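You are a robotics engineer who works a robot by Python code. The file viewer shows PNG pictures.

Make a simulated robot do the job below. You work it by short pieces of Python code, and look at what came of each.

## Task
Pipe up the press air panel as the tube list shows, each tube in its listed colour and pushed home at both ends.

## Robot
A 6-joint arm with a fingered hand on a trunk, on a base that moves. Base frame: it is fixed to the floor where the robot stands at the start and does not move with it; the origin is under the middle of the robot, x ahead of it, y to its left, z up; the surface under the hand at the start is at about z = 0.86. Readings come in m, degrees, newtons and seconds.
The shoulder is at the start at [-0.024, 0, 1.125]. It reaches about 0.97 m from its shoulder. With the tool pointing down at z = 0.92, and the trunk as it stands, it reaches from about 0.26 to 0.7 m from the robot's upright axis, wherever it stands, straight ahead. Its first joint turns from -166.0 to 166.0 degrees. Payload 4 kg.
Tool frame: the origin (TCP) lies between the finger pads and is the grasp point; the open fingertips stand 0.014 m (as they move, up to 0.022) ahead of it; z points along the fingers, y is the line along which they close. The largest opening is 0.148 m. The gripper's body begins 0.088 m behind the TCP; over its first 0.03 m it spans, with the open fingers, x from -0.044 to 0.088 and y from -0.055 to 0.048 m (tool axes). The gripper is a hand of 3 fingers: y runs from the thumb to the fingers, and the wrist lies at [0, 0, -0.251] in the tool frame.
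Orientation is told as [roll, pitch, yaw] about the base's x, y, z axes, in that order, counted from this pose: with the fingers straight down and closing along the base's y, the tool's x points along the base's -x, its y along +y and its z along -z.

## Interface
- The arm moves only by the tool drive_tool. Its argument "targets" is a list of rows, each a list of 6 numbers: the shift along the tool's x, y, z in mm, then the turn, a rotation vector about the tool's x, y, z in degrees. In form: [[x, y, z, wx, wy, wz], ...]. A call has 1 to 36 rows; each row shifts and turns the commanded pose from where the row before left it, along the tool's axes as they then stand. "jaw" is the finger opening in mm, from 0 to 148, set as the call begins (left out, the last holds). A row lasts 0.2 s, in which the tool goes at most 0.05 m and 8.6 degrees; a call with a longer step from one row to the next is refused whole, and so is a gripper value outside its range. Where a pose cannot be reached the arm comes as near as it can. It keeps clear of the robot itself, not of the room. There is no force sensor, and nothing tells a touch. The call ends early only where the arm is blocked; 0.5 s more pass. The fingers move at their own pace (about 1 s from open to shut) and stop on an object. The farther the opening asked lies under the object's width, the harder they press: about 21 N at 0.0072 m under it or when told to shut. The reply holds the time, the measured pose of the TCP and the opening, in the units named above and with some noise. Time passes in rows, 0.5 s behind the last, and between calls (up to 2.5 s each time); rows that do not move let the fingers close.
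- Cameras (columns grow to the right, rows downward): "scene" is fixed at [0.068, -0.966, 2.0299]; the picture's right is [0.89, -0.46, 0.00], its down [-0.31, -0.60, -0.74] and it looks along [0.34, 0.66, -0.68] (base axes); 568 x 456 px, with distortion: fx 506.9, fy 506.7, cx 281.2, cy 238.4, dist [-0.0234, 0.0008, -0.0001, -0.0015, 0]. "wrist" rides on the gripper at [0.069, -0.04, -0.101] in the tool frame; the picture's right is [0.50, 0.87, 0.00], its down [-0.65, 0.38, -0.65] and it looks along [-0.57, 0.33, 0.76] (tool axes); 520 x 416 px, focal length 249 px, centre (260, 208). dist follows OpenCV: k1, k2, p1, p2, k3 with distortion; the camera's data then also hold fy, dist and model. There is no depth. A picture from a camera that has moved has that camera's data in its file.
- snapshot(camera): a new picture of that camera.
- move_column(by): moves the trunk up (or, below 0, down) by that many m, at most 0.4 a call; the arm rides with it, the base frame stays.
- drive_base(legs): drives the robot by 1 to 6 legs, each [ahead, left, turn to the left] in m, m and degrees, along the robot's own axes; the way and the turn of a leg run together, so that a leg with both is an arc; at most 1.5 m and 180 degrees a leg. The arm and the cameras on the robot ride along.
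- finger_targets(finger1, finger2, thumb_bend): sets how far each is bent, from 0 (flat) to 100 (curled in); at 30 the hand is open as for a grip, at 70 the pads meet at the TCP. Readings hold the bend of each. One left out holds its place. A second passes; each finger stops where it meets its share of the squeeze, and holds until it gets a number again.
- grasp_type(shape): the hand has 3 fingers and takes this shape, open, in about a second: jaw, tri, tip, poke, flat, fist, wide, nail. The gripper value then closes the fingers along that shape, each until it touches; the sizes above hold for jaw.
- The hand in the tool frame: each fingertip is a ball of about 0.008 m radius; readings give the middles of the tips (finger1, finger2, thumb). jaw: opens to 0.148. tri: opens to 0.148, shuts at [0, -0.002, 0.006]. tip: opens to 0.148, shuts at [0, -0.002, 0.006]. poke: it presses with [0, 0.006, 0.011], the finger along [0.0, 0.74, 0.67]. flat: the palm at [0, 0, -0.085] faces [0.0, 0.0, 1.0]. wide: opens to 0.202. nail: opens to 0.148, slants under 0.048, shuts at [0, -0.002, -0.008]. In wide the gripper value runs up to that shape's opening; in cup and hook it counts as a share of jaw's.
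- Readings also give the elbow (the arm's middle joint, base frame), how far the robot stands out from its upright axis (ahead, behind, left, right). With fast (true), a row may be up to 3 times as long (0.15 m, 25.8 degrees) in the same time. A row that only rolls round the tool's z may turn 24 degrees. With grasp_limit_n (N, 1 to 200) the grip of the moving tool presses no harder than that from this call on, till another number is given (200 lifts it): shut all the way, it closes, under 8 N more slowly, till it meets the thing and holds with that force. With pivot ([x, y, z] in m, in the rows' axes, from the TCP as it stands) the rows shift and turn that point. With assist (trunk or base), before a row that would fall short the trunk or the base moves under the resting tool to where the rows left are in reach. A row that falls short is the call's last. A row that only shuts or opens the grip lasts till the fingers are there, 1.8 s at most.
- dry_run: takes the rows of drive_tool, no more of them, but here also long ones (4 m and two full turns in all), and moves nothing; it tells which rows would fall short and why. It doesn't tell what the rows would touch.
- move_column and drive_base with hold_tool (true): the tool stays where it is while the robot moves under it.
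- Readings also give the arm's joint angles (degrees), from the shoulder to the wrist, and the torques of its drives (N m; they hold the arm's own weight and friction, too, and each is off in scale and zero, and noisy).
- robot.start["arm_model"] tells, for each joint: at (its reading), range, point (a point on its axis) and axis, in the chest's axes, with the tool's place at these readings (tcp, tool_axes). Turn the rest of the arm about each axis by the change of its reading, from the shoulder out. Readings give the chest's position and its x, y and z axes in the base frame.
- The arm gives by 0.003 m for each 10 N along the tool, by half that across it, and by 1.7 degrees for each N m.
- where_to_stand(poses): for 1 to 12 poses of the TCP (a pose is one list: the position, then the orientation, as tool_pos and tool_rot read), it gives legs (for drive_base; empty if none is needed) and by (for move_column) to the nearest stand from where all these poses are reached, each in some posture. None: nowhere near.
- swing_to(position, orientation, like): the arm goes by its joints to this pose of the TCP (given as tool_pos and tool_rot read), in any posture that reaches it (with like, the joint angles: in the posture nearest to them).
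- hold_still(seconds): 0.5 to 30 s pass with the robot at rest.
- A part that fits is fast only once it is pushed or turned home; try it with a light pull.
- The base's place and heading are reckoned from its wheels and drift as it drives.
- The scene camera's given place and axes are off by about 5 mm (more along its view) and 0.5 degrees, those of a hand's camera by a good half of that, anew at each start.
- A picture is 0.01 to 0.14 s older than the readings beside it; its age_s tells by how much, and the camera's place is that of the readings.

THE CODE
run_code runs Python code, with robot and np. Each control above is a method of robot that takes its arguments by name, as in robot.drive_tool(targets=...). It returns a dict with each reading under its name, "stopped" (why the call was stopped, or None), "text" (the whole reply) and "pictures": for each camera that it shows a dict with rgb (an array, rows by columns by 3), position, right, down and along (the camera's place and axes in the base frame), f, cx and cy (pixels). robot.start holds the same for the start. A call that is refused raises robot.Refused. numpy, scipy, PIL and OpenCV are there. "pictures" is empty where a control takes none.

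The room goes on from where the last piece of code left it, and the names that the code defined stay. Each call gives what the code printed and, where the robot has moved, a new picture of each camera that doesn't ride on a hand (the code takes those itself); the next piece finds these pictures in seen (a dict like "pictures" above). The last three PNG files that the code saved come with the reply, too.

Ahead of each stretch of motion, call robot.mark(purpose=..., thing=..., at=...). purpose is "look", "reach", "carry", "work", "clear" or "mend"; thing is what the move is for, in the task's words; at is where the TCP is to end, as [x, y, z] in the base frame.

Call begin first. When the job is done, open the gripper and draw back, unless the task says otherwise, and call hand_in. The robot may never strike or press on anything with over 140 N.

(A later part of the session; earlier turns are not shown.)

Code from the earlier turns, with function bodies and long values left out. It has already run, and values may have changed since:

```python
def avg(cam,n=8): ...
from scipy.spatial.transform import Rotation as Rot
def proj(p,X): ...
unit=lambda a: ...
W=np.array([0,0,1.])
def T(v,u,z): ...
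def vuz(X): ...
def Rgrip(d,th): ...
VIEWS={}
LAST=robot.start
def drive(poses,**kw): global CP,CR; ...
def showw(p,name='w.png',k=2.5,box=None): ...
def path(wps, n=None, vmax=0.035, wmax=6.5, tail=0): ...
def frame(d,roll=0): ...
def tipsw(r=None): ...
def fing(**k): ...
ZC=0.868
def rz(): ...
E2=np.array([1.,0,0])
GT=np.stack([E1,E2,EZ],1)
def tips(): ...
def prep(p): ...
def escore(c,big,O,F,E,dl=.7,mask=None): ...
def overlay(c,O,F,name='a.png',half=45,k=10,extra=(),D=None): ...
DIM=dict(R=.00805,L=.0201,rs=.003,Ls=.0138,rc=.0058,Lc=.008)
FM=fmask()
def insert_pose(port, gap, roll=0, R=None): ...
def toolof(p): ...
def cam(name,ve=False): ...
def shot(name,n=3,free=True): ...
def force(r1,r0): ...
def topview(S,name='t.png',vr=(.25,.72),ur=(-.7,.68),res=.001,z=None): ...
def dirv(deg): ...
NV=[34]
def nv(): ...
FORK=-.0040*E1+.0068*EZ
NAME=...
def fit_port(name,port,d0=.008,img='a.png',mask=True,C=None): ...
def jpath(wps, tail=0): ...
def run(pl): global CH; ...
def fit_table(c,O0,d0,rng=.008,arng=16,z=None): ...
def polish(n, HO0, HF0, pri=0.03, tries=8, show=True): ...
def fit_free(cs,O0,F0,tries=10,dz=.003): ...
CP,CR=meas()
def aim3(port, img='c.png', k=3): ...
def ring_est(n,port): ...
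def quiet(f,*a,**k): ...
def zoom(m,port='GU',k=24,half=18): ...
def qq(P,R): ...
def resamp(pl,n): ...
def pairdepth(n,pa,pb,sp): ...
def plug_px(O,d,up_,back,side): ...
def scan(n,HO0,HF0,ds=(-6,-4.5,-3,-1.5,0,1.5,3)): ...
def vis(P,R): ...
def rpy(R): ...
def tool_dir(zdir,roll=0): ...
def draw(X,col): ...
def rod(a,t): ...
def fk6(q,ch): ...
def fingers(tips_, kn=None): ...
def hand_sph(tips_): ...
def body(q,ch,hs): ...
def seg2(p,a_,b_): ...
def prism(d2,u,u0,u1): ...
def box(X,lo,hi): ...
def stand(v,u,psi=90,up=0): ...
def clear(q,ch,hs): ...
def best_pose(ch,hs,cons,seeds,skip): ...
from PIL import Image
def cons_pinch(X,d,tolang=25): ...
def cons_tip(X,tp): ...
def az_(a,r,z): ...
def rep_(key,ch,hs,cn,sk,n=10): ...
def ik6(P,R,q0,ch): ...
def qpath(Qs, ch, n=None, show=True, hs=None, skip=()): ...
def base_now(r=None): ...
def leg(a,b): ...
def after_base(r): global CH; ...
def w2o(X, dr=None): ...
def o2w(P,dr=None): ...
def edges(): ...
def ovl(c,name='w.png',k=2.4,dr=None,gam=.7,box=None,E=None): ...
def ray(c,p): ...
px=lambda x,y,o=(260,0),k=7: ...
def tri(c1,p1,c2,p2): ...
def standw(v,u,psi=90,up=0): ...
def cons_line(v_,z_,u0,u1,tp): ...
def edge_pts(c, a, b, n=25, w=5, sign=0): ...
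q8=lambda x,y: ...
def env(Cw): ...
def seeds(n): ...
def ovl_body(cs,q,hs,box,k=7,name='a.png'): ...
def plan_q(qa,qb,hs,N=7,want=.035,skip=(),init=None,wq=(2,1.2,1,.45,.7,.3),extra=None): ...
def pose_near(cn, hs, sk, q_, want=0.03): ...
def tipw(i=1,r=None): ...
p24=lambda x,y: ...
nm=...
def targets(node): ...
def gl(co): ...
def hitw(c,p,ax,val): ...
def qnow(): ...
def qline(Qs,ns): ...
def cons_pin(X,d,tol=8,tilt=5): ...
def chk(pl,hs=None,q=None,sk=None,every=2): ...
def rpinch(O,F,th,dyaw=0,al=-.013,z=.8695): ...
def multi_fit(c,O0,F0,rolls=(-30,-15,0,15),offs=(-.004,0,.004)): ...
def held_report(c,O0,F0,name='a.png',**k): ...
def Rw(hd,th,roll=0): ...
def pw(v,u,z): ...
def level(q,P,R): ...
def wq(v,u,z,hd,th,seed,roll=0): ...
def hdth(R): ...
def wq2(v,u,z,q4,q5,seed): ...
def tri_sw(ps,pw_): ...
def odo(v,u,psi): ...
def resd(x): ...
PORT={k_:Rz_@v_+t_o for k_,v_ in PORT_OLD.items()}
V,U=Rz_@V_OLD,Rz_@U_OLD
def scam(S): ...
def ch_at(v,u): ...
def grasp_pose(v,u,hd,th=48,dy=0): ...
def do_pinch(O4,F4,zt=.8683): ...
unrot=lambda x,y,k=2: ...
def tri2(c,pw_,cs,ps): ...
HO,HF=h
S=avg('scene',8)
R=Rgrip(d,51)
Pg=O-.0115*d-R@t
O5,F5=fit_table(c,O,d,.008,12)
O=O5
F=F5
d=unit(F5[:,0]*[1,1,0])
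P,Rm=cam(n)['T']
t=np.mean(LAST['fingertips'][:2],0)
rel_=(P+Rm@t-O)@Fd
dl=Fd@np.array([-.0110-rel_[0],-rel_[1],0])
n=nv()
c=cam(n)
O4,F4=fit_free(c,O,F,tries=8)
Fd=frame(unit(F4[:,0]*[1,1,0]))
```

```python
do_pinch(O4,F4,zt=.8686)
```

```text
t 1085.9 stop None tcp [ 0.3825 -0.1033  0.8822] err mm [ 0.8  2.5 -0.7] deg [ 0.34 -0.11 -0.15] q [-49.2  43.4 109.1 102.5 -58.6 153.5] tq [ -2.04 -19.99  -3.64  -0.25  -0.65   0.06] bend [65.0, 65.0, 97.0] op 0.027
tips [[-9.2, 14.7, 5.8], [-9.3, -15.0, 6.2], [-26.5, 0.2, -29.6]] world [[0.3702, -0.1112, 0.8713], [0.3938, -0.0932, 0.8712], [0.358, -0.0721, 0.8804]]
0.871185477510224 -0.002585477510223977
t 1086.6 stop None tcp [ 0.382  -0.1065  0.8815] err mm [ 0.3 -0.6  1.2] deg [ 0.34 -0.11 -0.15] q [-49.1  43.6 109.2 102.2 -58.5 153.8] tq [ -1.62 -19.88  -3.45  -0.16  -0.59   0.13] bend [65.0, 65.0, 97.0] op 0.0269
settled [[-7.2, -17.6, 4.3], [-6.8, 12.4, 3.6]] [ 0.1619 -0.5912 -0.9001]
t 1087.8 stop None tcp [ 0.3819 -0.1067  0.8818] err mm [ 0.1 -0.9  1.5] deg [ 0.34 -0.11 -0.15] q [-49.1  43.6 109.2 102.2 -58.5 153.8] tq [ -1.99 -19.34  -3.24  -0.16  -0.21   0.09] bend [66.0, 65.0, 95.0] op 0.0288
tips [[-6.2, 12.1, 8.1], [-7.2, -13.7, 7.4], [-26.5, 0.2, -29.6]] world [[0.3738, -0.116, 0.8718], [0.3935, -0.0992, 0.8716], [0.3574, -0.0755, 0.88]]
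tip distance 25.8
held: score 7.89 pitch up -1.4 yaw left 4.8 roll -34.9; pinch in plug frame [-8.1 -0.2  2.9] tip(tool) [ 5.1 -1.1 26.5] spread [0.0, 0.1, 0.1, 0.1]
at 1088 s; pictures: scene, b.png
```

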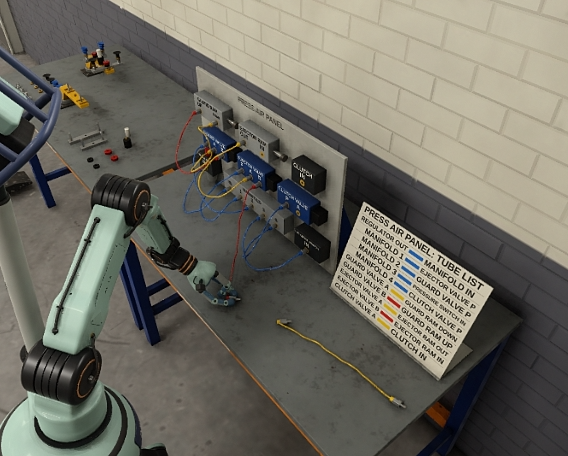

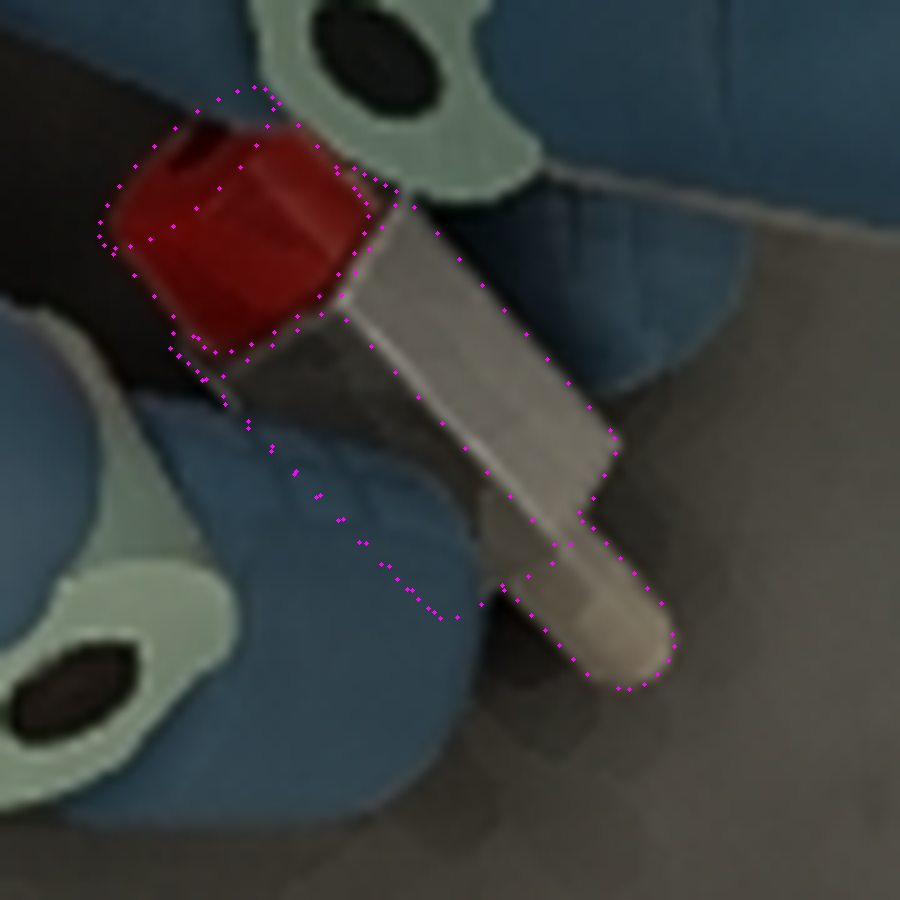

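```python
Pg,Rg=insert_pose('EI',.013,0)
robot.mark(purpose='carry',thing='red tube, second end, to EJECTOR RAM IN',at=[float(x) for x in Pg])
r=run(path([(CP+.008*W+.001*U,CR,1.6),(CP+.04*W+.007*U+.002*V,CR,2.2)]));tips()
n=nv();shot(n,8);c=cam(n);h=polish(n,HO,HF,pri=.05);P,R=c['T'];overlay(c,P+R@h[0],R@h[1],'a.png');showw(VIEWS[n],'b.png',2)
```

```text
t 1089.2 stop None tcp [ 0.3833 -0.0983  0.9198] err mm [-0.4  0.6 -0.5] deg [ 0.34 -0.11 -0.15] q [-50.1  39.  109.2 105.6 -60.1 148.7] tq [ -2.27 -19.44  -4.52  -0.22  -0.76   0.04] bend [66.0, 64.0, 95.0] op 0.0281
tips [[-8.7, 12.0, 8.2], [-8.2, -14.3, 9.0], [-26.5, 0.2, -29.6]] world [[0.3744, -0.1063, 0.9078], [0.3958, -0.0909, 0.9078], [0.3588, -0.067, 0.918]]
 6.92 pitch 0.2 yaw 1.2 [-9.5 -0.7  5.2] [ 2.6 -2.4 29.8]
 6.91 pitch 0.4 yaw 1.3 [-9.5 -0.8  5.3] [ 2.6 -2.5 29.8]
 6.89 pitch 0.4 yaw 1.1 [-9.5 -0.8  5.2] [ 2.7 -2.4 29.7]
 6.89 pitch 0.2 yaw 1.3 [-9.5 -0.7  5.1] [ 2.7 -2.4 29.6]
at 1089 s; pictures: scene, a.png, b.png
```

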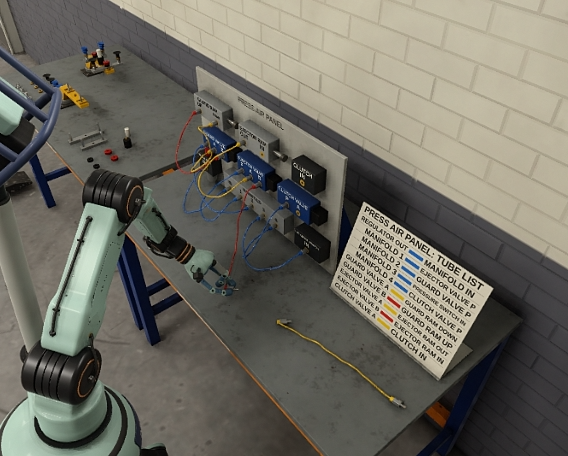

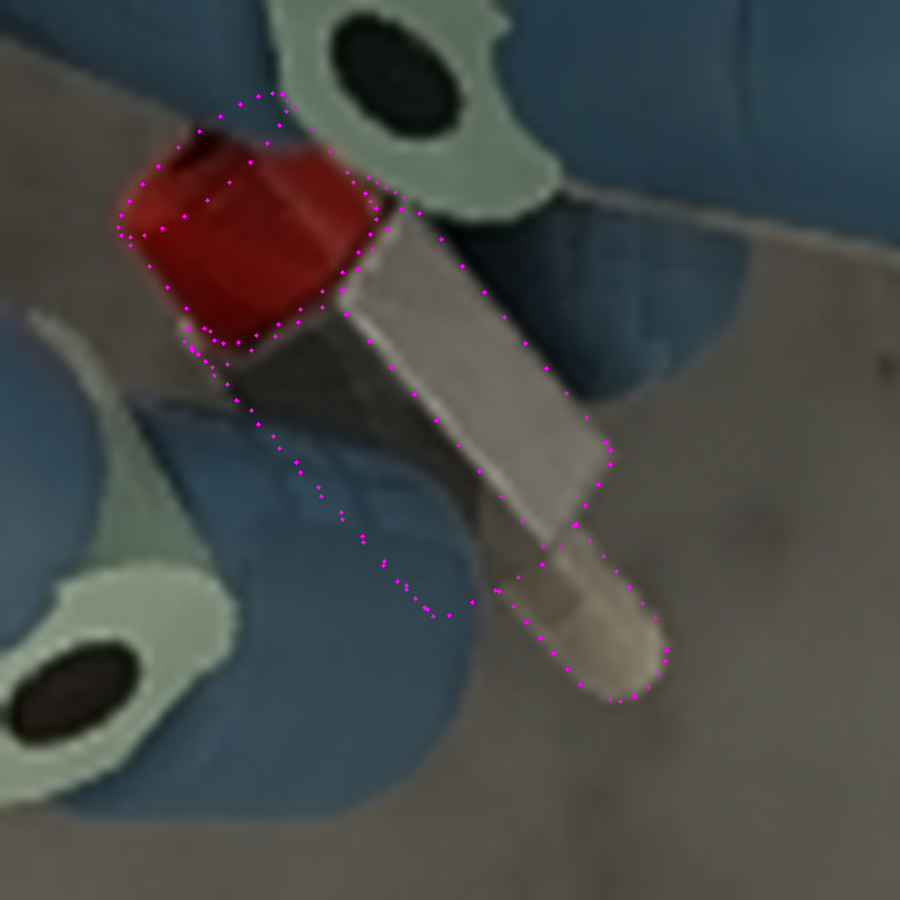

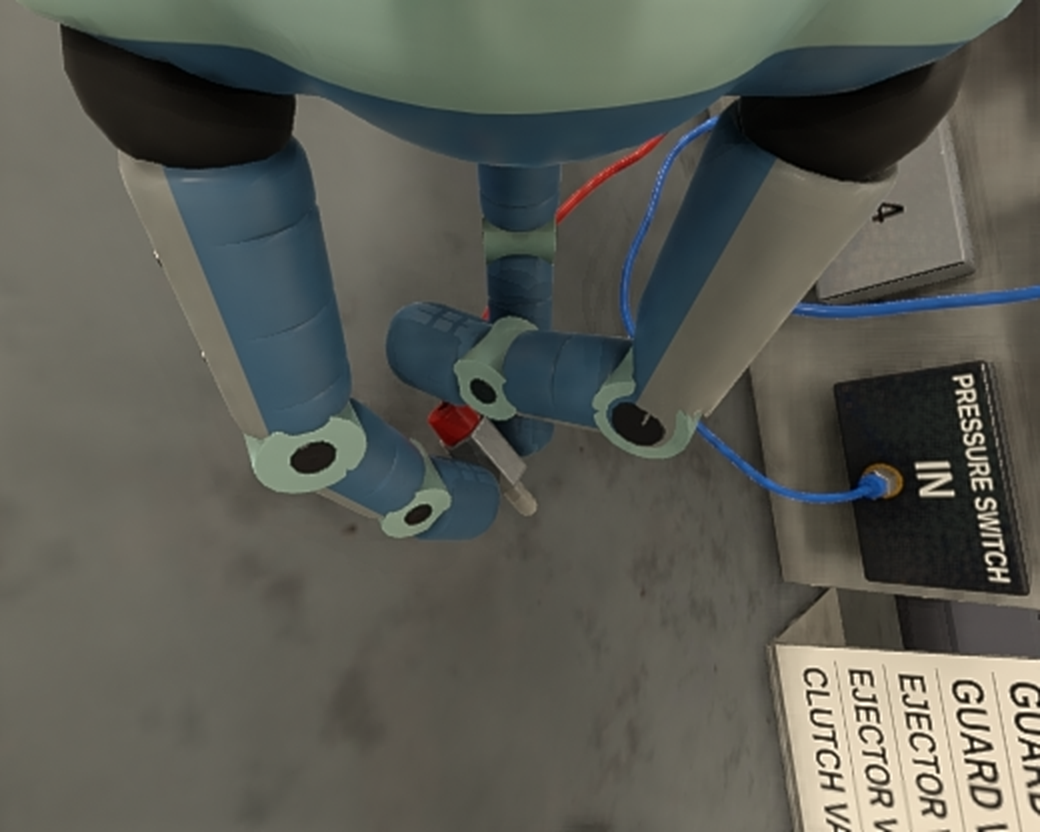

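```python
HO,HF=quiet(scan,n,*h,ds=(-.7,))[0][1:];REF=n
PORT['EI']=T(.6415,.0722,1.1812)
Pg,Rg=insert_pose('EI',.014,-2);print(qq(Pg,Rg),hdth(Rg))
pl,QQ=jpath([(T(.395,-.045,1.05),None,4,1),(T(.435,.03,1.175),None,4,1),(Pg-.07*V+.012*W-.003*U,Rg,4,1),(Pg,Rg,4.5,1)]);print(np.round(QQ[::3]))
r=run(pl)
n=nv();shot(n,8,free=False);c=cam(n);tips()
C1,C0=ring_est(n,'EI')
sh=np.mean(LAST['fingertips'][:2],0)-np.mean(VIEWS[REF]['r']['fingertips'][:2],0)
h=polish(n,HO+sh,HF,pri=.05);P,R=c['T'];overlay(c,P+R@h[0],R@h[1],'a.png',extra=[C1])
showw(VIEWS[n],'b.png',2)
```

```text
[[-46, 34, 62, -48, 43, -123], [-46, 34, 62, 132, -43, 57]] (-1, 50, 2)
rows 21 q min [-55.  14.  62. 106. -60.  57.] max [-46.  37. 110. 132. -43. 145.] end [-46.  34.  62. 132. -43.  57.] pitch [40. 43. 45. 44. 42. 40. 40.]
[[-50.  37. 110. 106. -60. 145.]
 [-52.  28. 110. 109. -57. 132.]
 [-54.  18. 108. 114. -53. 114.]
 [-55.  14. 100. 119. -48.  93.]
 [-52.  20.  86. 123. -44.  76.]
 [-49.  26.  74. 127. -43.  65.]
 [-47.  32.  66. 130. -43.  60.]]
t 1093.9 stop None tcp [0.6035 0.0706 1.1994] err mm [ 0.2 -0.8  1.7] deg [-0.01 -0.24 -0.3 ] q [-46.5  34.2  62.1 131.  -43.4  57.9] tq [ -1.42 -22.35  -8.37  -0.38   0.54   0.06] bend [66.0, 64.0, 96.0] op 0.0278
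tips [[-8.7, 12.0, 8.2], [-8.2, -14.3, 9.0], [-26.5, 0.2, -29.6]] world [[0.6039, 0.0581, 1.1879], [0.6057, 0.0844, 1.1869], [0.5638, 0.0715, 1.1978]]
los [ 0.58  0.39 -0.71] plane [-0.   0.7 -0.8] size [ 2.7  2.5 -4.1] free blur 0.19 [ 3.4  3.  -5. ] 120
 7.71 pitch -0.4 yaw 1.1 [-9.1 -0.6  4.9] [ 2.4 -2.2 29.4]
 7.71 pitch -0.3 yaw 1.1 [-9.1 -0.5  4.9] [ 2.4 -2.1 29.3]
 7.71 pitch -0.5 yaw 1.2 [-9.1 -0.5  4.7] [ 2.5 -2.1 29.2]
 7.59 pitch -1.9 yaw 2.0 [-9.4 -0.5  4.7] [ 2.1 -2.5 29.7]
at 1094 s; pictures: scene, a.png, b.png
```

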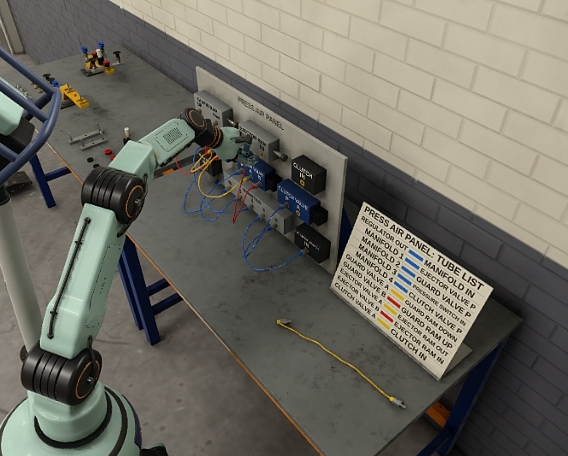

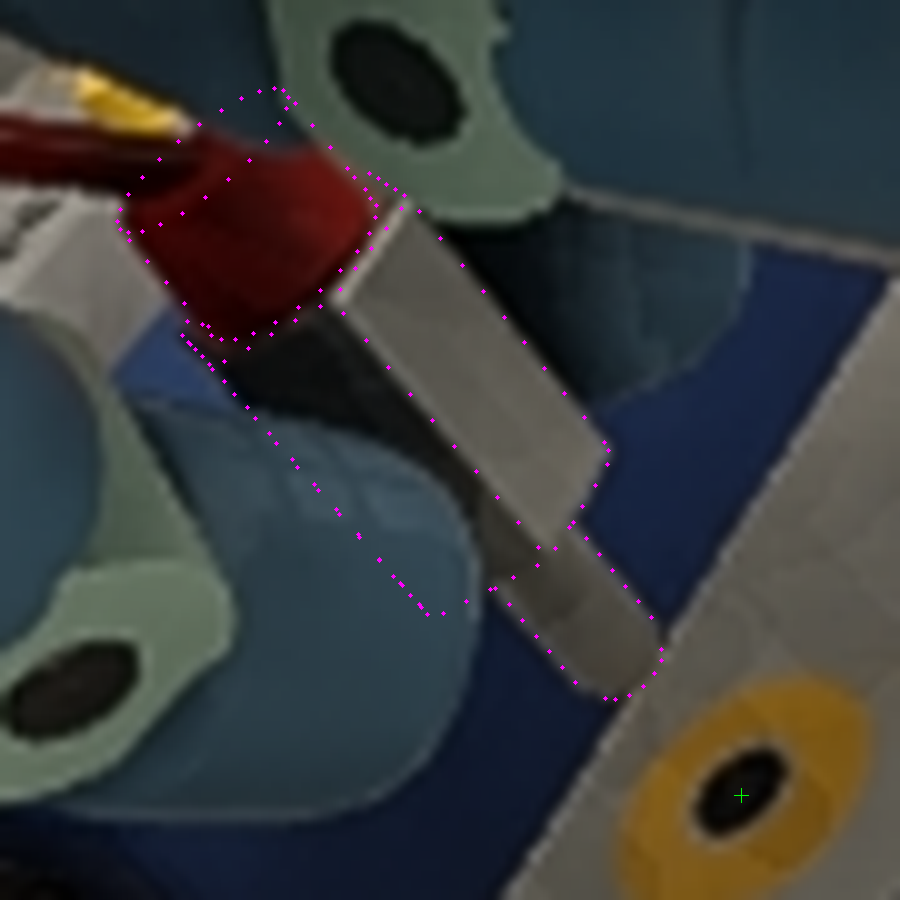

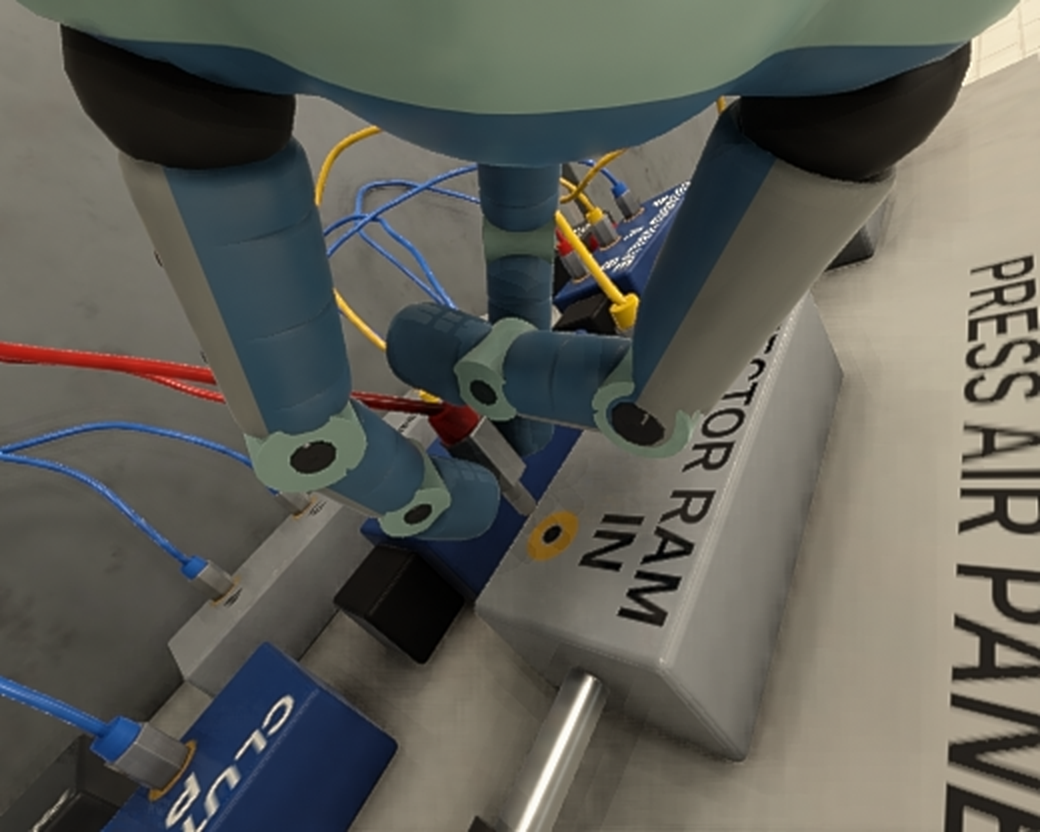

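```python
HO,HF=h;REF=n;r_=unit(C1-c['position']);CW=C1+r_*(.0007/(r_@V));PORT['EI']=CW.copy()
robot.mark(purpose='work',thing='push the tube home in '+NAME['EI'],at=[float(x) for x in CP+.025*V])
e=aim3('EI','c.png');lat=e-(e@V)*V;g=e@V-.003
RFREE=drive([(CP+lat*min(1,k*2)+k*g*V,CR) for k in(.3,.6,.85,1)]);tips()
n=nv();shot(n,8,free=False);h=polish(n,HO,HF,pri=.08);HO,HF=h
ring_est(n,'EI')
e=aim3('EI','a.png');Image.fromarray(zoom(n,'EI',16)).save('b.png')
```

```text
W432 ring moved [0. 0. 0.] port - tip mm [14.29  1.61 -2.52] axis left -0.4 up -0.0
t 1095.3 stop None tcp [0.6155 0.0743 1.1967] err mm [0.9 1.4 1.5] deg [-0.02 -0.44 -0.19] q [-46.2  36.5  58.3 132.3 -44.1  56. ] tq [ -1.97 -23.33  -7.64  -0.54   0.64   0.13] bend [66.0, 64.0, 96.0] op 0.0278
tips [[-8.7, 12.0, 8.2], [-8.2, -14.3, 9.0], [-26.5, 0.2, -29.6]] world [[0.616, 0.0619, 1.1852], [0.6176, 0.0881, 1.1842], [0.5758, 0.0752, 1.1949]]
 7.09 pitch -0.5 yaw 1.3 [-9.1 -0.6  4.8] [ 2.4 -2.3 29.3]
 7.09 pitch -0.4 yaw 1.2 [-9.2 -0.7  5. ] [ 2.3 -2.3 29.5]
 7.06 pitch -1.1 yaw 1.5 [-8.6 -0.2  4. ] [ 2.5 -1.9 28.6]
 7.02 pitch -0.5 yaw 1.4 [-9.1 -0.6  4.8] [ 2.3 -2.3 29.3]
los [ 0.55  0.4  -0.74] plane [-0.   0.3  0.5] size [ 1.3  1.2 -1.3] free blur 0.15 [ 1.6  1.5 -1.8] 108
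W434 ring moved [0.1 0.4 0.3] port - tip mm [ 3.02 -1.85  0.57] axis left -0.2 up -0.1
at 1095 s; pictures: scene, c.png, a.png, b.png
```

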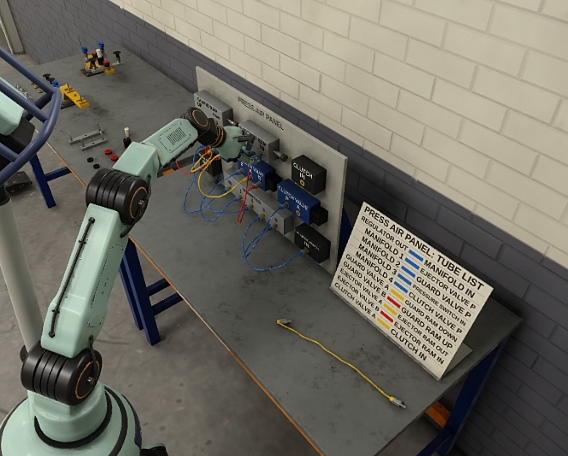

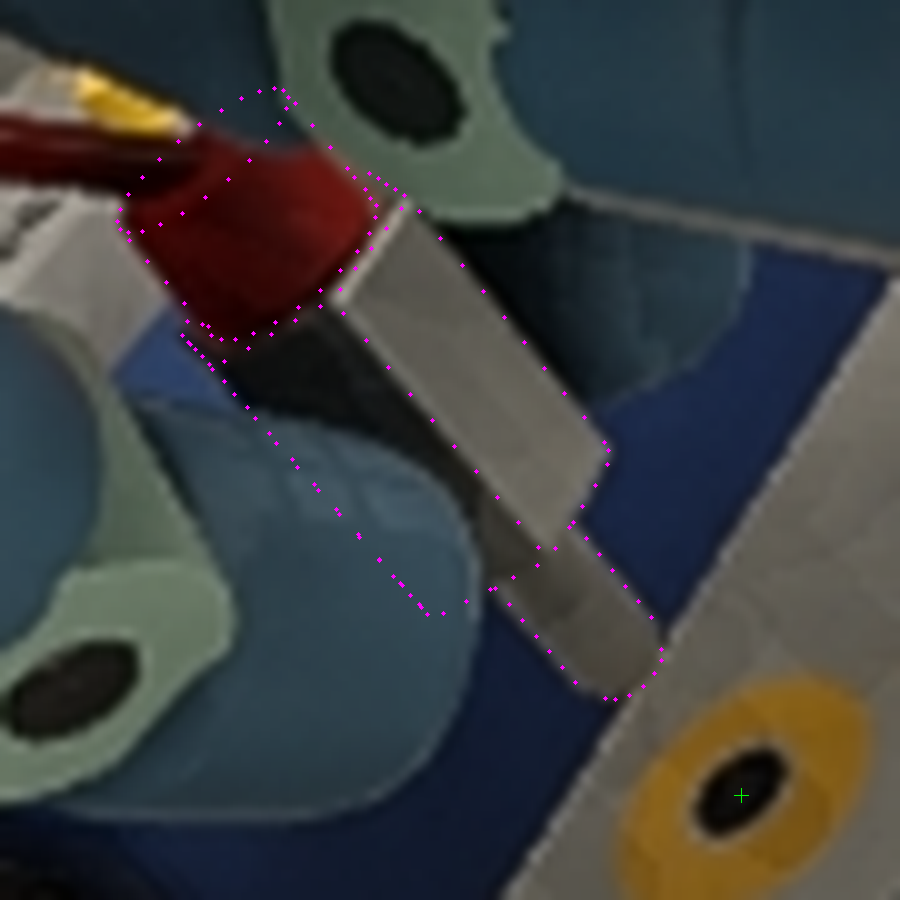

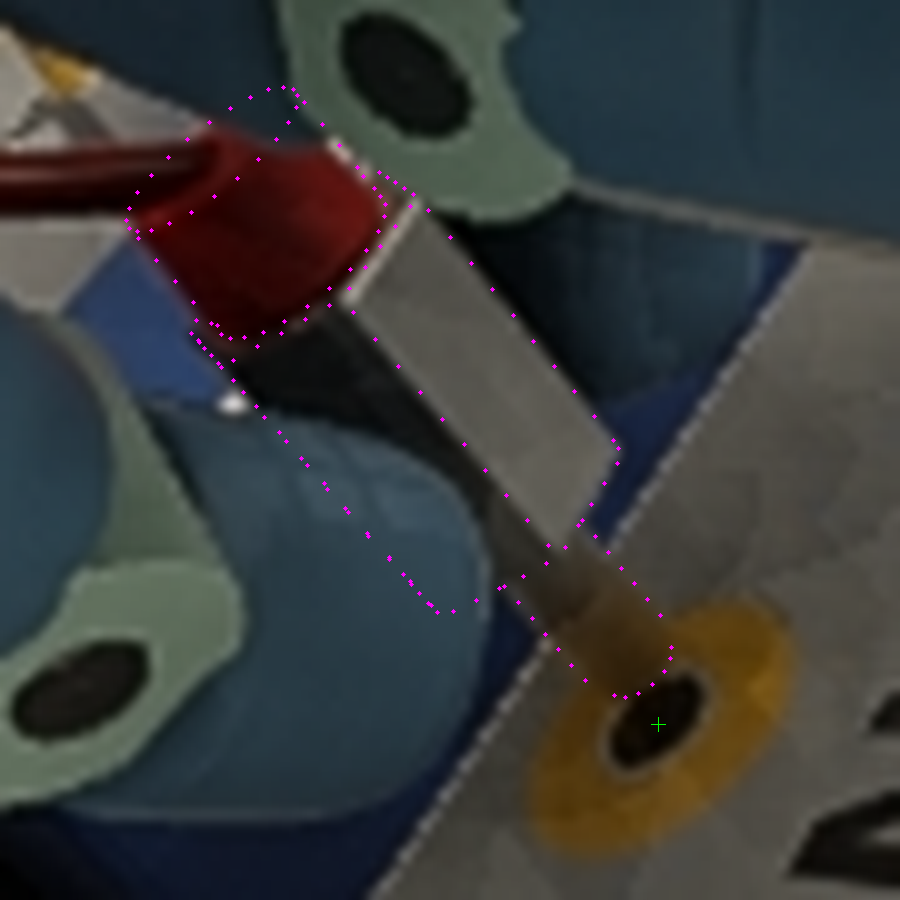

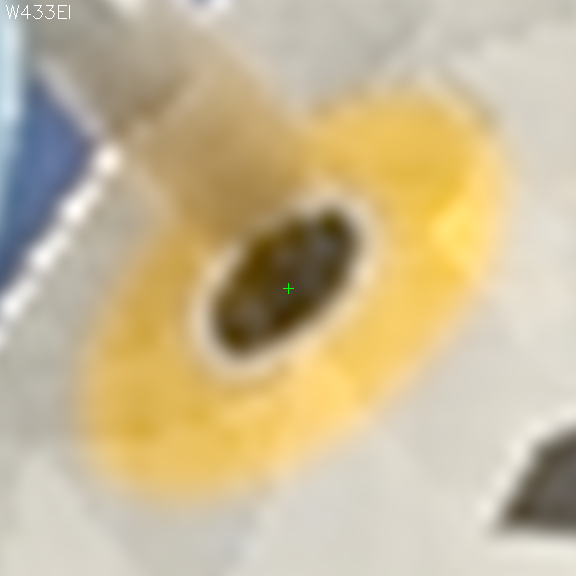

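```python
r=drive([(CP+(-.0014*U+.0005*W)*min(1,1.6*k)+k*.0022*V,CR) for k in(.35,.7,1)]);print('force',np.round(force(r,RFREE),1));tips()
n=nv();shot(n,6,free=False);h=polish(n,HO,HF,pri=.08)
e=aim3('EI','a.png');Image.fromarray(zoom(n,'EI',16)).save('b.png')
```

```text
t 1096.4 stop None tcp [0.6179 0.0726 1.1965] err mm [1.1 1.1 0.8] deg [-0.11 -0.43 -0.19] q [-45.9  36.6  57.9 132.6 -44.1  55.4] tq [ -1.7  -23.03  -8.02  -0.44   0.67   0.04] bend [66.0, 64.0, 97.0] op 0.0277
force [ 0.4  0.1 -0.4]
tips [[-8.7, 12.0, 8.2], [-8.2, -14.3, 9.0], [-26.5, 0.2, -29.6]] world [[0.6184, 0.0602, 1.185], [0.6201, 0.0864, 1.1839], [0.5782, 0.0735, 1.1947]]
 7.23 pitch 0.6 yaw -0.3 [-9.2 -0.1  4.5] [ 3.1 -1.2 28.9]
 7.19 pitch 1.6 yaw -0.1 [-9.2 -0.3  4.4] [ 3.5 -1.4 28.7]
 7.01 pitch -0.3 yaw 0.8 [-9.5 -0.9  5.7] [ 2.  -2.4 30.2]
 7.01 pitch -0.4 yaw 1.2 [-9.3 -0.8  5.4] [ 2.1 -2.4 29.8]
W436 ring moved [ 0.3 -0.   0.2] port - tip mm [ 0.71 -0.11 -0.01] axis left -0.3 up -0.0
at 1096 s; pictures: scene, a.png, b.png
```

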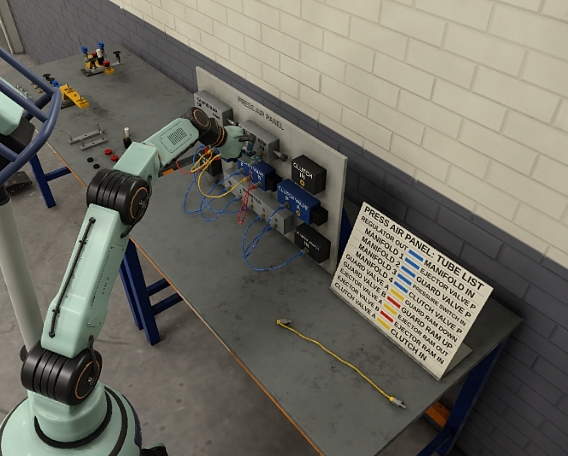

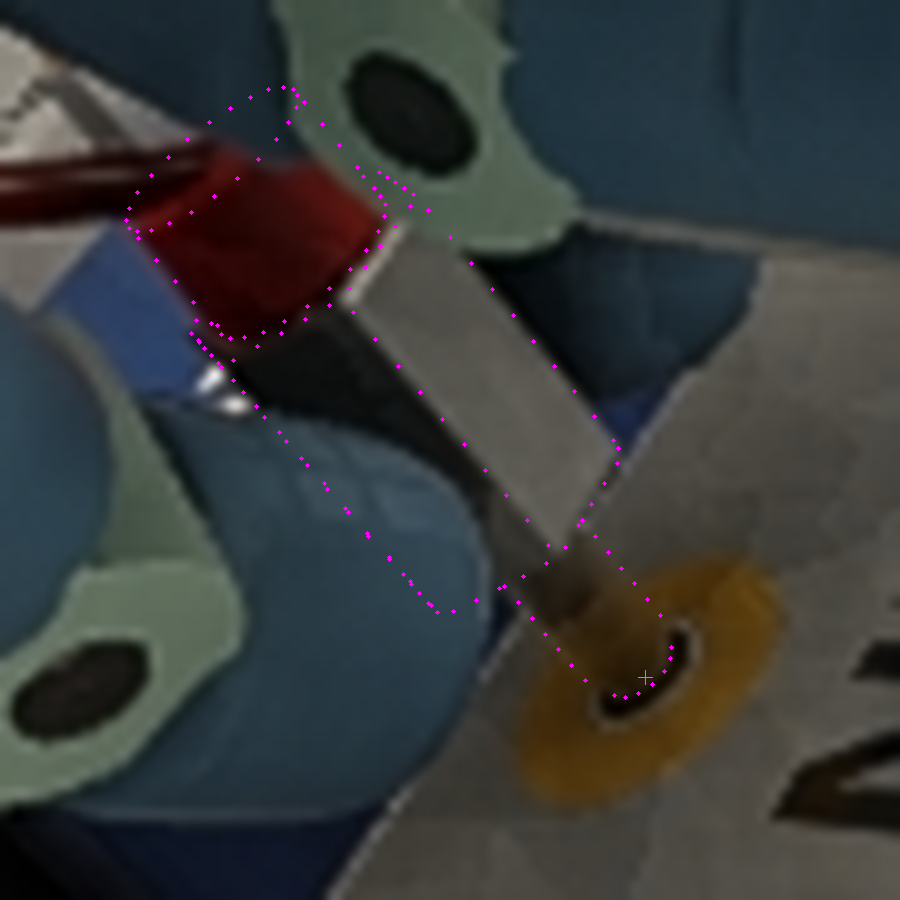

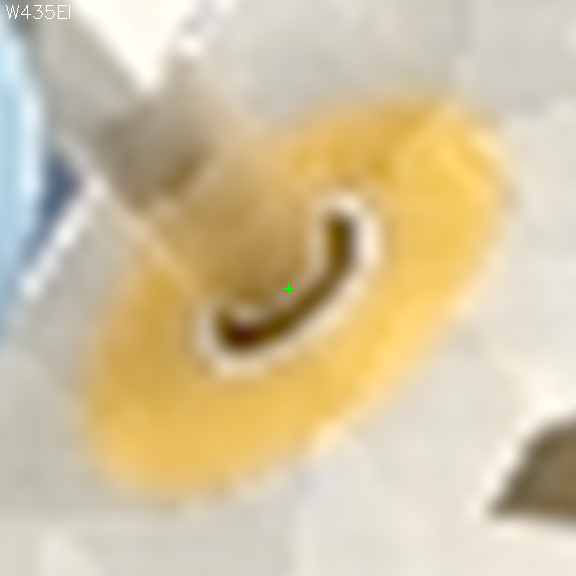

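```python
r=drive([(CP+k*.004*V,CR) for k in(.3,.65,1)]);f=force(r,RFREE);print('force',np.round(f,1));tips()
n=nv();shot(n,4,free=False);dd=fit_port(n,'EI',img='b.png')[0];Image.fromarray(zoom(n,'EI',16)).save('c.png')
if dd<.0114 and f[0]<3:
    g=dd-.0060;r=drive([(CP+k*g*V,CR) for k in(.35,.7,1)]);print('force',np.round(force(r,RFREE),1));tips()
    n=nv();shot(n,4,free=False);dd=fit_port(n,'EI')[0]
```

```text
t 1097.4 stop None tcp [0.6212 0.0727 1.1978] err mm [0.4 1.2 2.1] deg [-0.11 -0.43 -0.19] q [-45.7  37.2  56.8 133.2 -44.3  54.7] tq [ -1.36 -23.38  -8.15  -0.57   0.74   0.1 ] bend [66.0, 64.0, 96.0] op 0.0279
force [ 1.2 -0.1 -0.1]
tips [[-8.7, 12.0, 8.2], [-8.2, -14.3, 9.0], [-26.5, 0.2, -29.6]] world [[0.6216, 0.0602, 1.1863], [0.6233, 0.0865, 1.1852], [0.5815, 0.0736, 1.196]]
W437 shoulder off face 11.0 mm roll,pitch,yaw [23.6 -2.6 -1.2] score 7.62 pinch in plug [-9.1 -0.5  5.6] ring-map [-0.   0.2  0.7]
t 1098.5 stop None tcp [0.6222 0.0719 1.1972] err mm [-3.6  0.3  1.5] deg [-0.11 -0.33 -0.2 ] q [-45.5  37.9  55.5 133.9 -44.7  53.7] tq [ -0.49 -22.76  -8.28  -0.77   0.96   0.06] bend [66.0, 64.0, 97.0] op 0.0274
force [ 4.  -0.1 -0.7]
tips [[-8.9, 11.8, 8.1], [-9.2, -14.4, 8.6], [-26.5, 0.2, -29.6]] world [[0.6225, 0.0596, 1.1856], [0.6234, 0.0858, 1.1841], [0.5825, 0.0727, 1.1955]]
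W438 shoulder off face 10.2 mm roll,pitch,yaw [25.7 -1.8  0.8] score 7.96 pinch in plug [-8.6 -0.8  6.4] ring-map [-0.   1.  -0.9]
at 1098 s; pictures: scene, b.png, c.png, a.png
```

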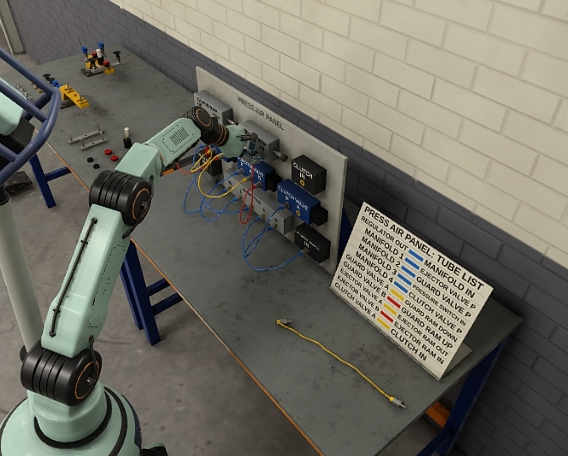

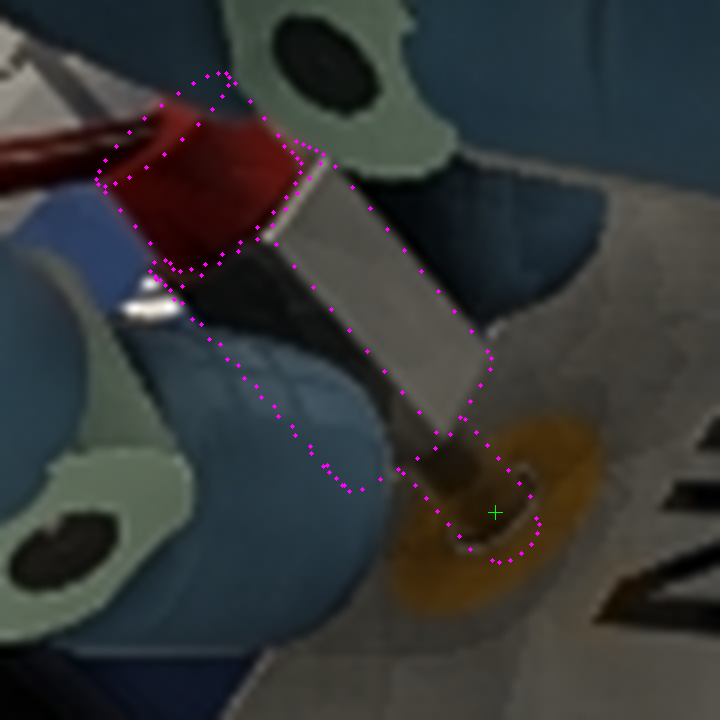

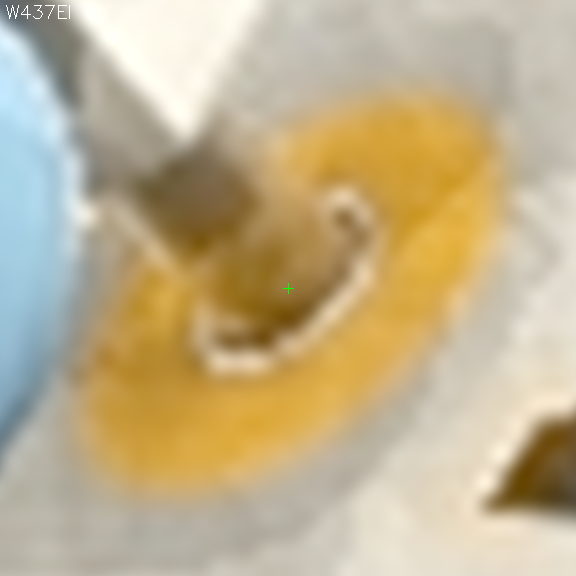

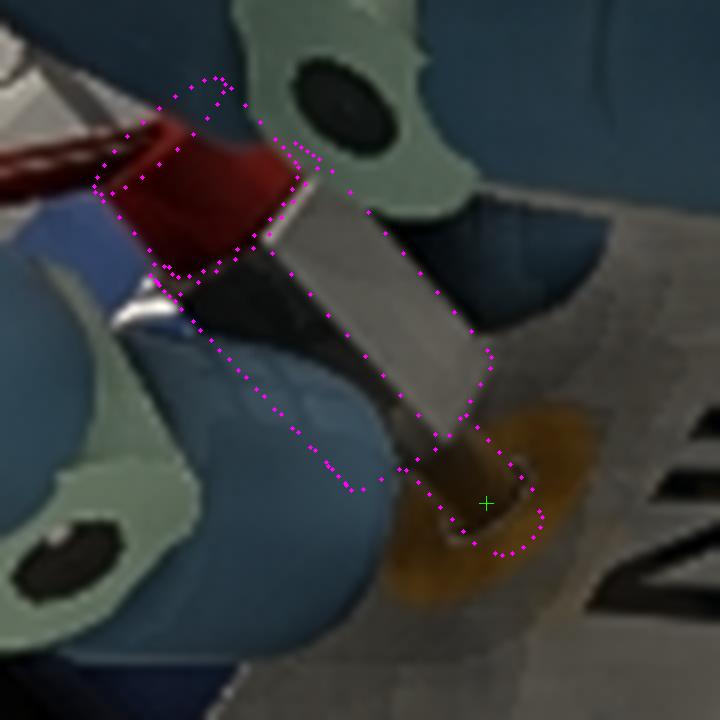

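```python
n=nv();shot(n,8,free=False);print('force',np.round(force(LAST,RFREE),1))
def inhand(nn,port,d0):
    c=cam(nn);P,R=c['T'];big=prep(c);O0,F0=P+R@HO,R@HF;los=unit(O0-.008*F0[:,0]-c['position']);B=frame(los)
    def pose(x):
        F=F0@Rot.from_rotvec(x[2:]).as_matrix();return O0-.009*F0[:,0]+B[:,1:]@x[:2]+.009*F[:,0],F
    def mk(x):
        O,F=pose(x);E=edges((c['position']-O)@F,DIM);uv=np.round(proj(c,O+E[0]@F.T)).astype(int);return E,(1.-FM[uv[:,1],uv[:,0]])*(E[0][:,0]<d0)
    best=[];rs=np.random.RandomState(0)
    for i in range(5):
        x=rs.randn(5)*([.0002]*2+[.04,.03,.03])*(i>0)
        for it in range(2):E,m=mk(x);x,s=nm(lambda y:escore(c,big,*pose(y),E,.6,m),x,[.0003]*2+[.03,.015,.015],400)
        best.append((s,x))
    for s,x in sorted(best,key=lambda t:-t[0])[:2]:
        O,F=pose(x);print(nn,'%.2f'%s,'pinch point moved',np.round(vuz(B[:,1:]@x[:2])*1000,1),'tip moved',np.round(vuz(O+.0138*F[:,0]-O0-.0138*F0[:,0])*1000,1),'up %.1f left %.1f'%(-np.degrees(x[3]),np.degrees(x[4])))
for nn in('W433','W435','W437',n): inhand(nn,'EI',.007)
Image.fromarray(np.hstack([zoom(k,'EI',12) for k in('W435','W437',n)])).save('a.png')
```

```text
force [ 4.  -0.1 -0.7]
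W433 7.75 pinch point moved [0. 0. 0.] tip moved [0.  0.  0.2] up 0.4 left -0.2
W433 7.74 pinch point moved [0. 0. 0.] tip moved [0.  0.1 0.2] up 0.4 left -0.1
W435 7.44 pinch point moved [0.2 0.  0.1] tip moved [ 0.2 -0.   0.4] up 0.7 left -0.5
W435 7.43 pinch point moved [-0.3  0.1 -0.1] tip moved [-0.3  0.2 -0.5] up -0.6 left 0.7
W437 7.48 pinch point moved [-0.2  0.  -0.1] tip moved [-0.2  0.1  0.6] up 1.7 left -0.8
W437 7.46 pinch point moved [-0.5  0.1 -0.2] tip moved [-0.5  0.4 -0. ] up 0.8 left 0.3
W439 7.96 pinch point moved [-1.5  0.  -0.8] tip moved [-1.5  0.5 -0.3] up 1.7 left 0.4
W439 7.85 pinch point moved [-1.3 -0.1 -0.7] tip moved [-1.3  0.3  0.2] up 2.4 left -0.6
at 1098 s; pictures: a.png
```

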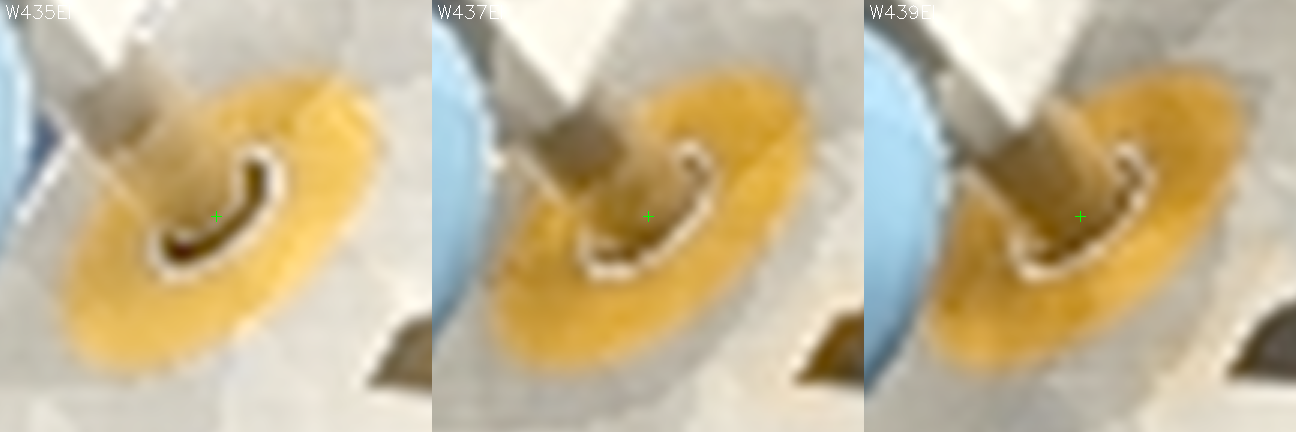

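```python
r=drive([(CP+k*(-.0014*W+.0007*U+.0002*V),CR) for k in(.5,1)]);print('force',np.round(force(r,RFREE),1));tips()
n=nv();shot(n,5,free=False);dd=fit_port(n,'EI')[0];Image.fromarray(zoom(n,'EI',16)).save('c.png')
```

```text
t 1099.0 stop None tcp [0.6246 0.073  1.1973] err mm [-1.4  0.8  3. ] deg [-0.01 -0.24 -0.3 ] q [-45.5  38.2  55.1 133.9 -44.7  53.7] tq [ -0.46 -21.72  -7.64  -0.64   0.98   0.14] bend [66.0, 64.0, 95.0] op 0.0275
force [ 4.8  0.3 -2. ]
tips [[-8.9, 11.8, 8.1], [-9.2, -14.4, 8.6], [-26.5, 0.2, -29.6]] world [[0.6248, 0.0608, 1.1857], [0.6258, 0.087, 1.1842], [0.5849, 0.074, 1.1957]]
W440 shoulder off face 9.2 mm roll,pitch,yaw [26.7 -1.9  0.3] score 8.11 pinch in plug [-7.4  0.3  4.2] ring-map [-0.   0.6  0.7]
at 1099 s; pictures: scene, a.png, c.png
```

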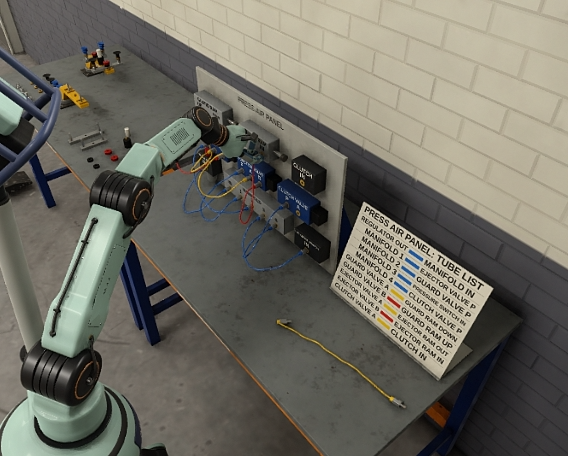

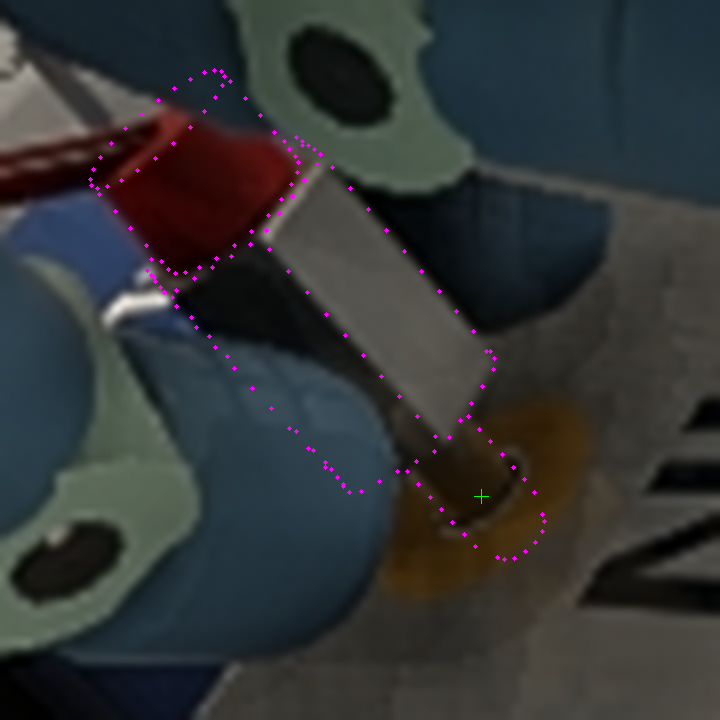

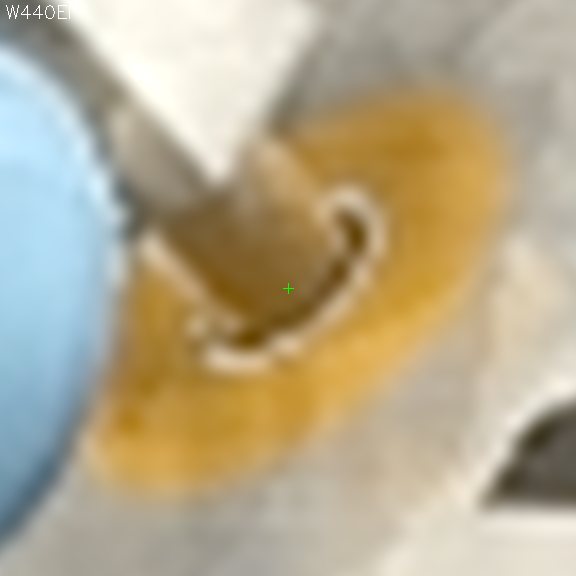

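```python
r=drive([(CP+k*(.0004*W+.0003*U+.0025*V),CR) for k in(.5,1)]);print('force',np.round(force(r,RFREE),1));tips()
n=nv();shot(n,5,free=False);dd=fit_port(n,'EI')[0]
```

```text
t 1099.6 stop None tcp [0.627  0.0717 1.1964] err mm [-1.5 -0.8  1.7] deg [-0.11 -0.23 -0.2 ] q [-45.5  38.7  54.1 134.4 -45.1  53.1] tq [ -0.27 -22.08  -8.01  -0.64   1.14   0.05] bend [65.0, 64.0, 95.0] op 0.0275
force [ 5.5  0.6 -1.8]
tips [[-8.9, 11.8, 8.1], [-9.2, -14.4, 8.6], [-26.5, 0.2, -29.6]] world [[0.6272, 0.0595, 1.1848], [0.6282, 0.0856, 1.1833], [0.5873, 0.0726, 1.1948]]
W441 shoulder off face 7.4 mm roll,pitch,yaw [24.8 -2.8 -1. ] score 8.47 pinch in plug [-7.5  0.2  5.1] ring-map [0. 0. 0.]
at 1100 s; pictures: scene, a.png
```

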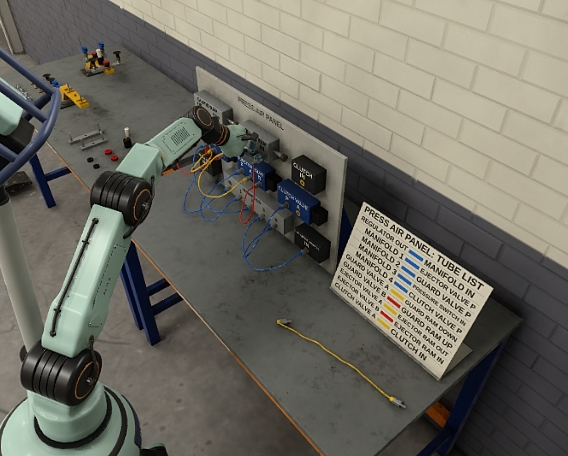

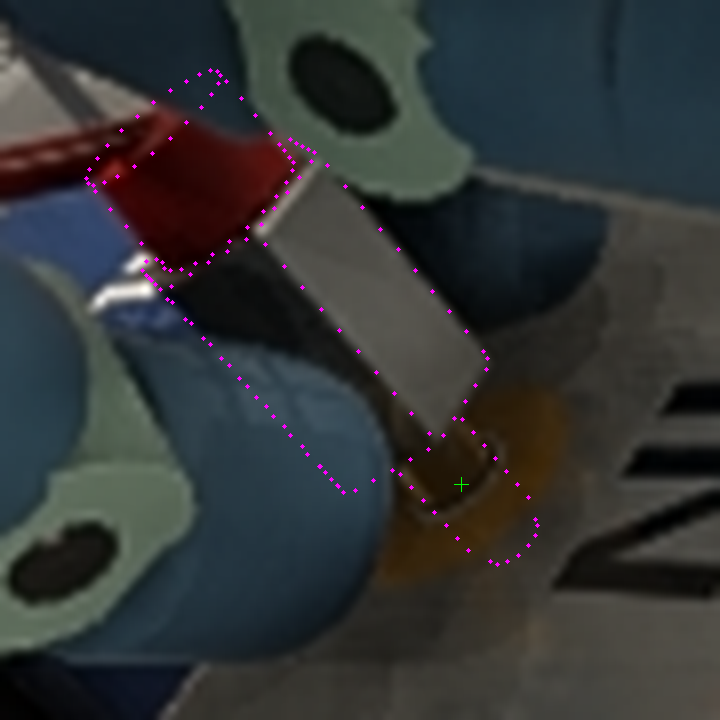

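```python
def fork_open(port,dz=0.):
    fing(finger1=62.5,finger2=62.5)
    n=nv();shot(n,4);dd,O_,F_=fit_port(n,port,img='b.png',mask=False);assert dd<.0115 and abs(F_[:,0]@V)>.98
    P,R=cam(n)['T'];rear=O_-.028*F_[:,0];C=O_+dd*F_[:,0];axis=C+((rear-C)@V)*V
    tgt=axis*.7+rear*.3-.0095*V+dz*W;Pf=CP+(tgt-R@FORK-P);print('to fork',np.round(vuz(Pf-CP)*1000,1))
    r=drive(path([(Pf,CR,2.4)]))
    n=nv();shot(n,6);dd,Opl,Fpl=fit_port(n,port,img='c.png',mask=False);showw(VIEWS[n],'a.png',2)
    P,R=cam(n)['T'];mid=P+R@FORK;print('fork - collar rear',np.round(vuz(mid-(Opl-.028*Fpl[:,0]))*1000,1),'fork - ring',np.round(vuz(mid-(Opl+dd*Fpl[:,0]))*1000,1));return r
r0=fork_open('EI',.0003)
```

```text
t 1100.6 stop None tcp [0.629  0.0736 1.1953] err mm [0.5 1.1 0.6] deg [-0.11 -0.43 -0.19] q [-45.4  38.9  53.9 134.2 -44.9  53.2] tq [ -2.02 -24.08  -7.76  -0.43   0.6    0.1 ] bend [62.0, 62.0, 97.0] op 0.0277
tips [[-11.9, 19.4, 5.6], [-12.1, -19.9, 7.6], [-26.5, 0.2, -29.6]] world [[0.6252, 0.0538, 1.1833], [0.6278, 0.093, 1.1804], [0.5893, 0.0745, 1.1935]]
W442 shoulder off face 8.0 mm roll,pitch,yaw [-29.2  -1.   -0.9] score 6.03 pinch in plug [-8.1 -1.3  2.6] ring-map [-0.   0.7 -0.6]
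to fork [-34.6   1.4  -8.3]
t 1101.6 stop None tcp [0.5939 0.0759 1.1883] err mm [-0.   2.   1.9] deg [ 0.19 -0.14 -0.11] q [-47.2  33.3  65.4 129.  -42.3  61.1] tq [ -1.62 -21.72  -8.31  -0.35   0.39   0.04] bend [62.0, 62.0, 96.0] op 0.028
W443 shoulder off face 7.6 mm roll,pitch,yaw [24.1 -1.9 -0.8] score 6.66 pinch in plug [-43.2   1.8  -4.7] ring-map [-0.  -0.1  0.9]
fork - collar rear [-9.8  1.9  0.7] fork - ring [-45.4   2.4  -0.5]
at 1102 s; pictures: scene, b.png, c.png, a.png
```

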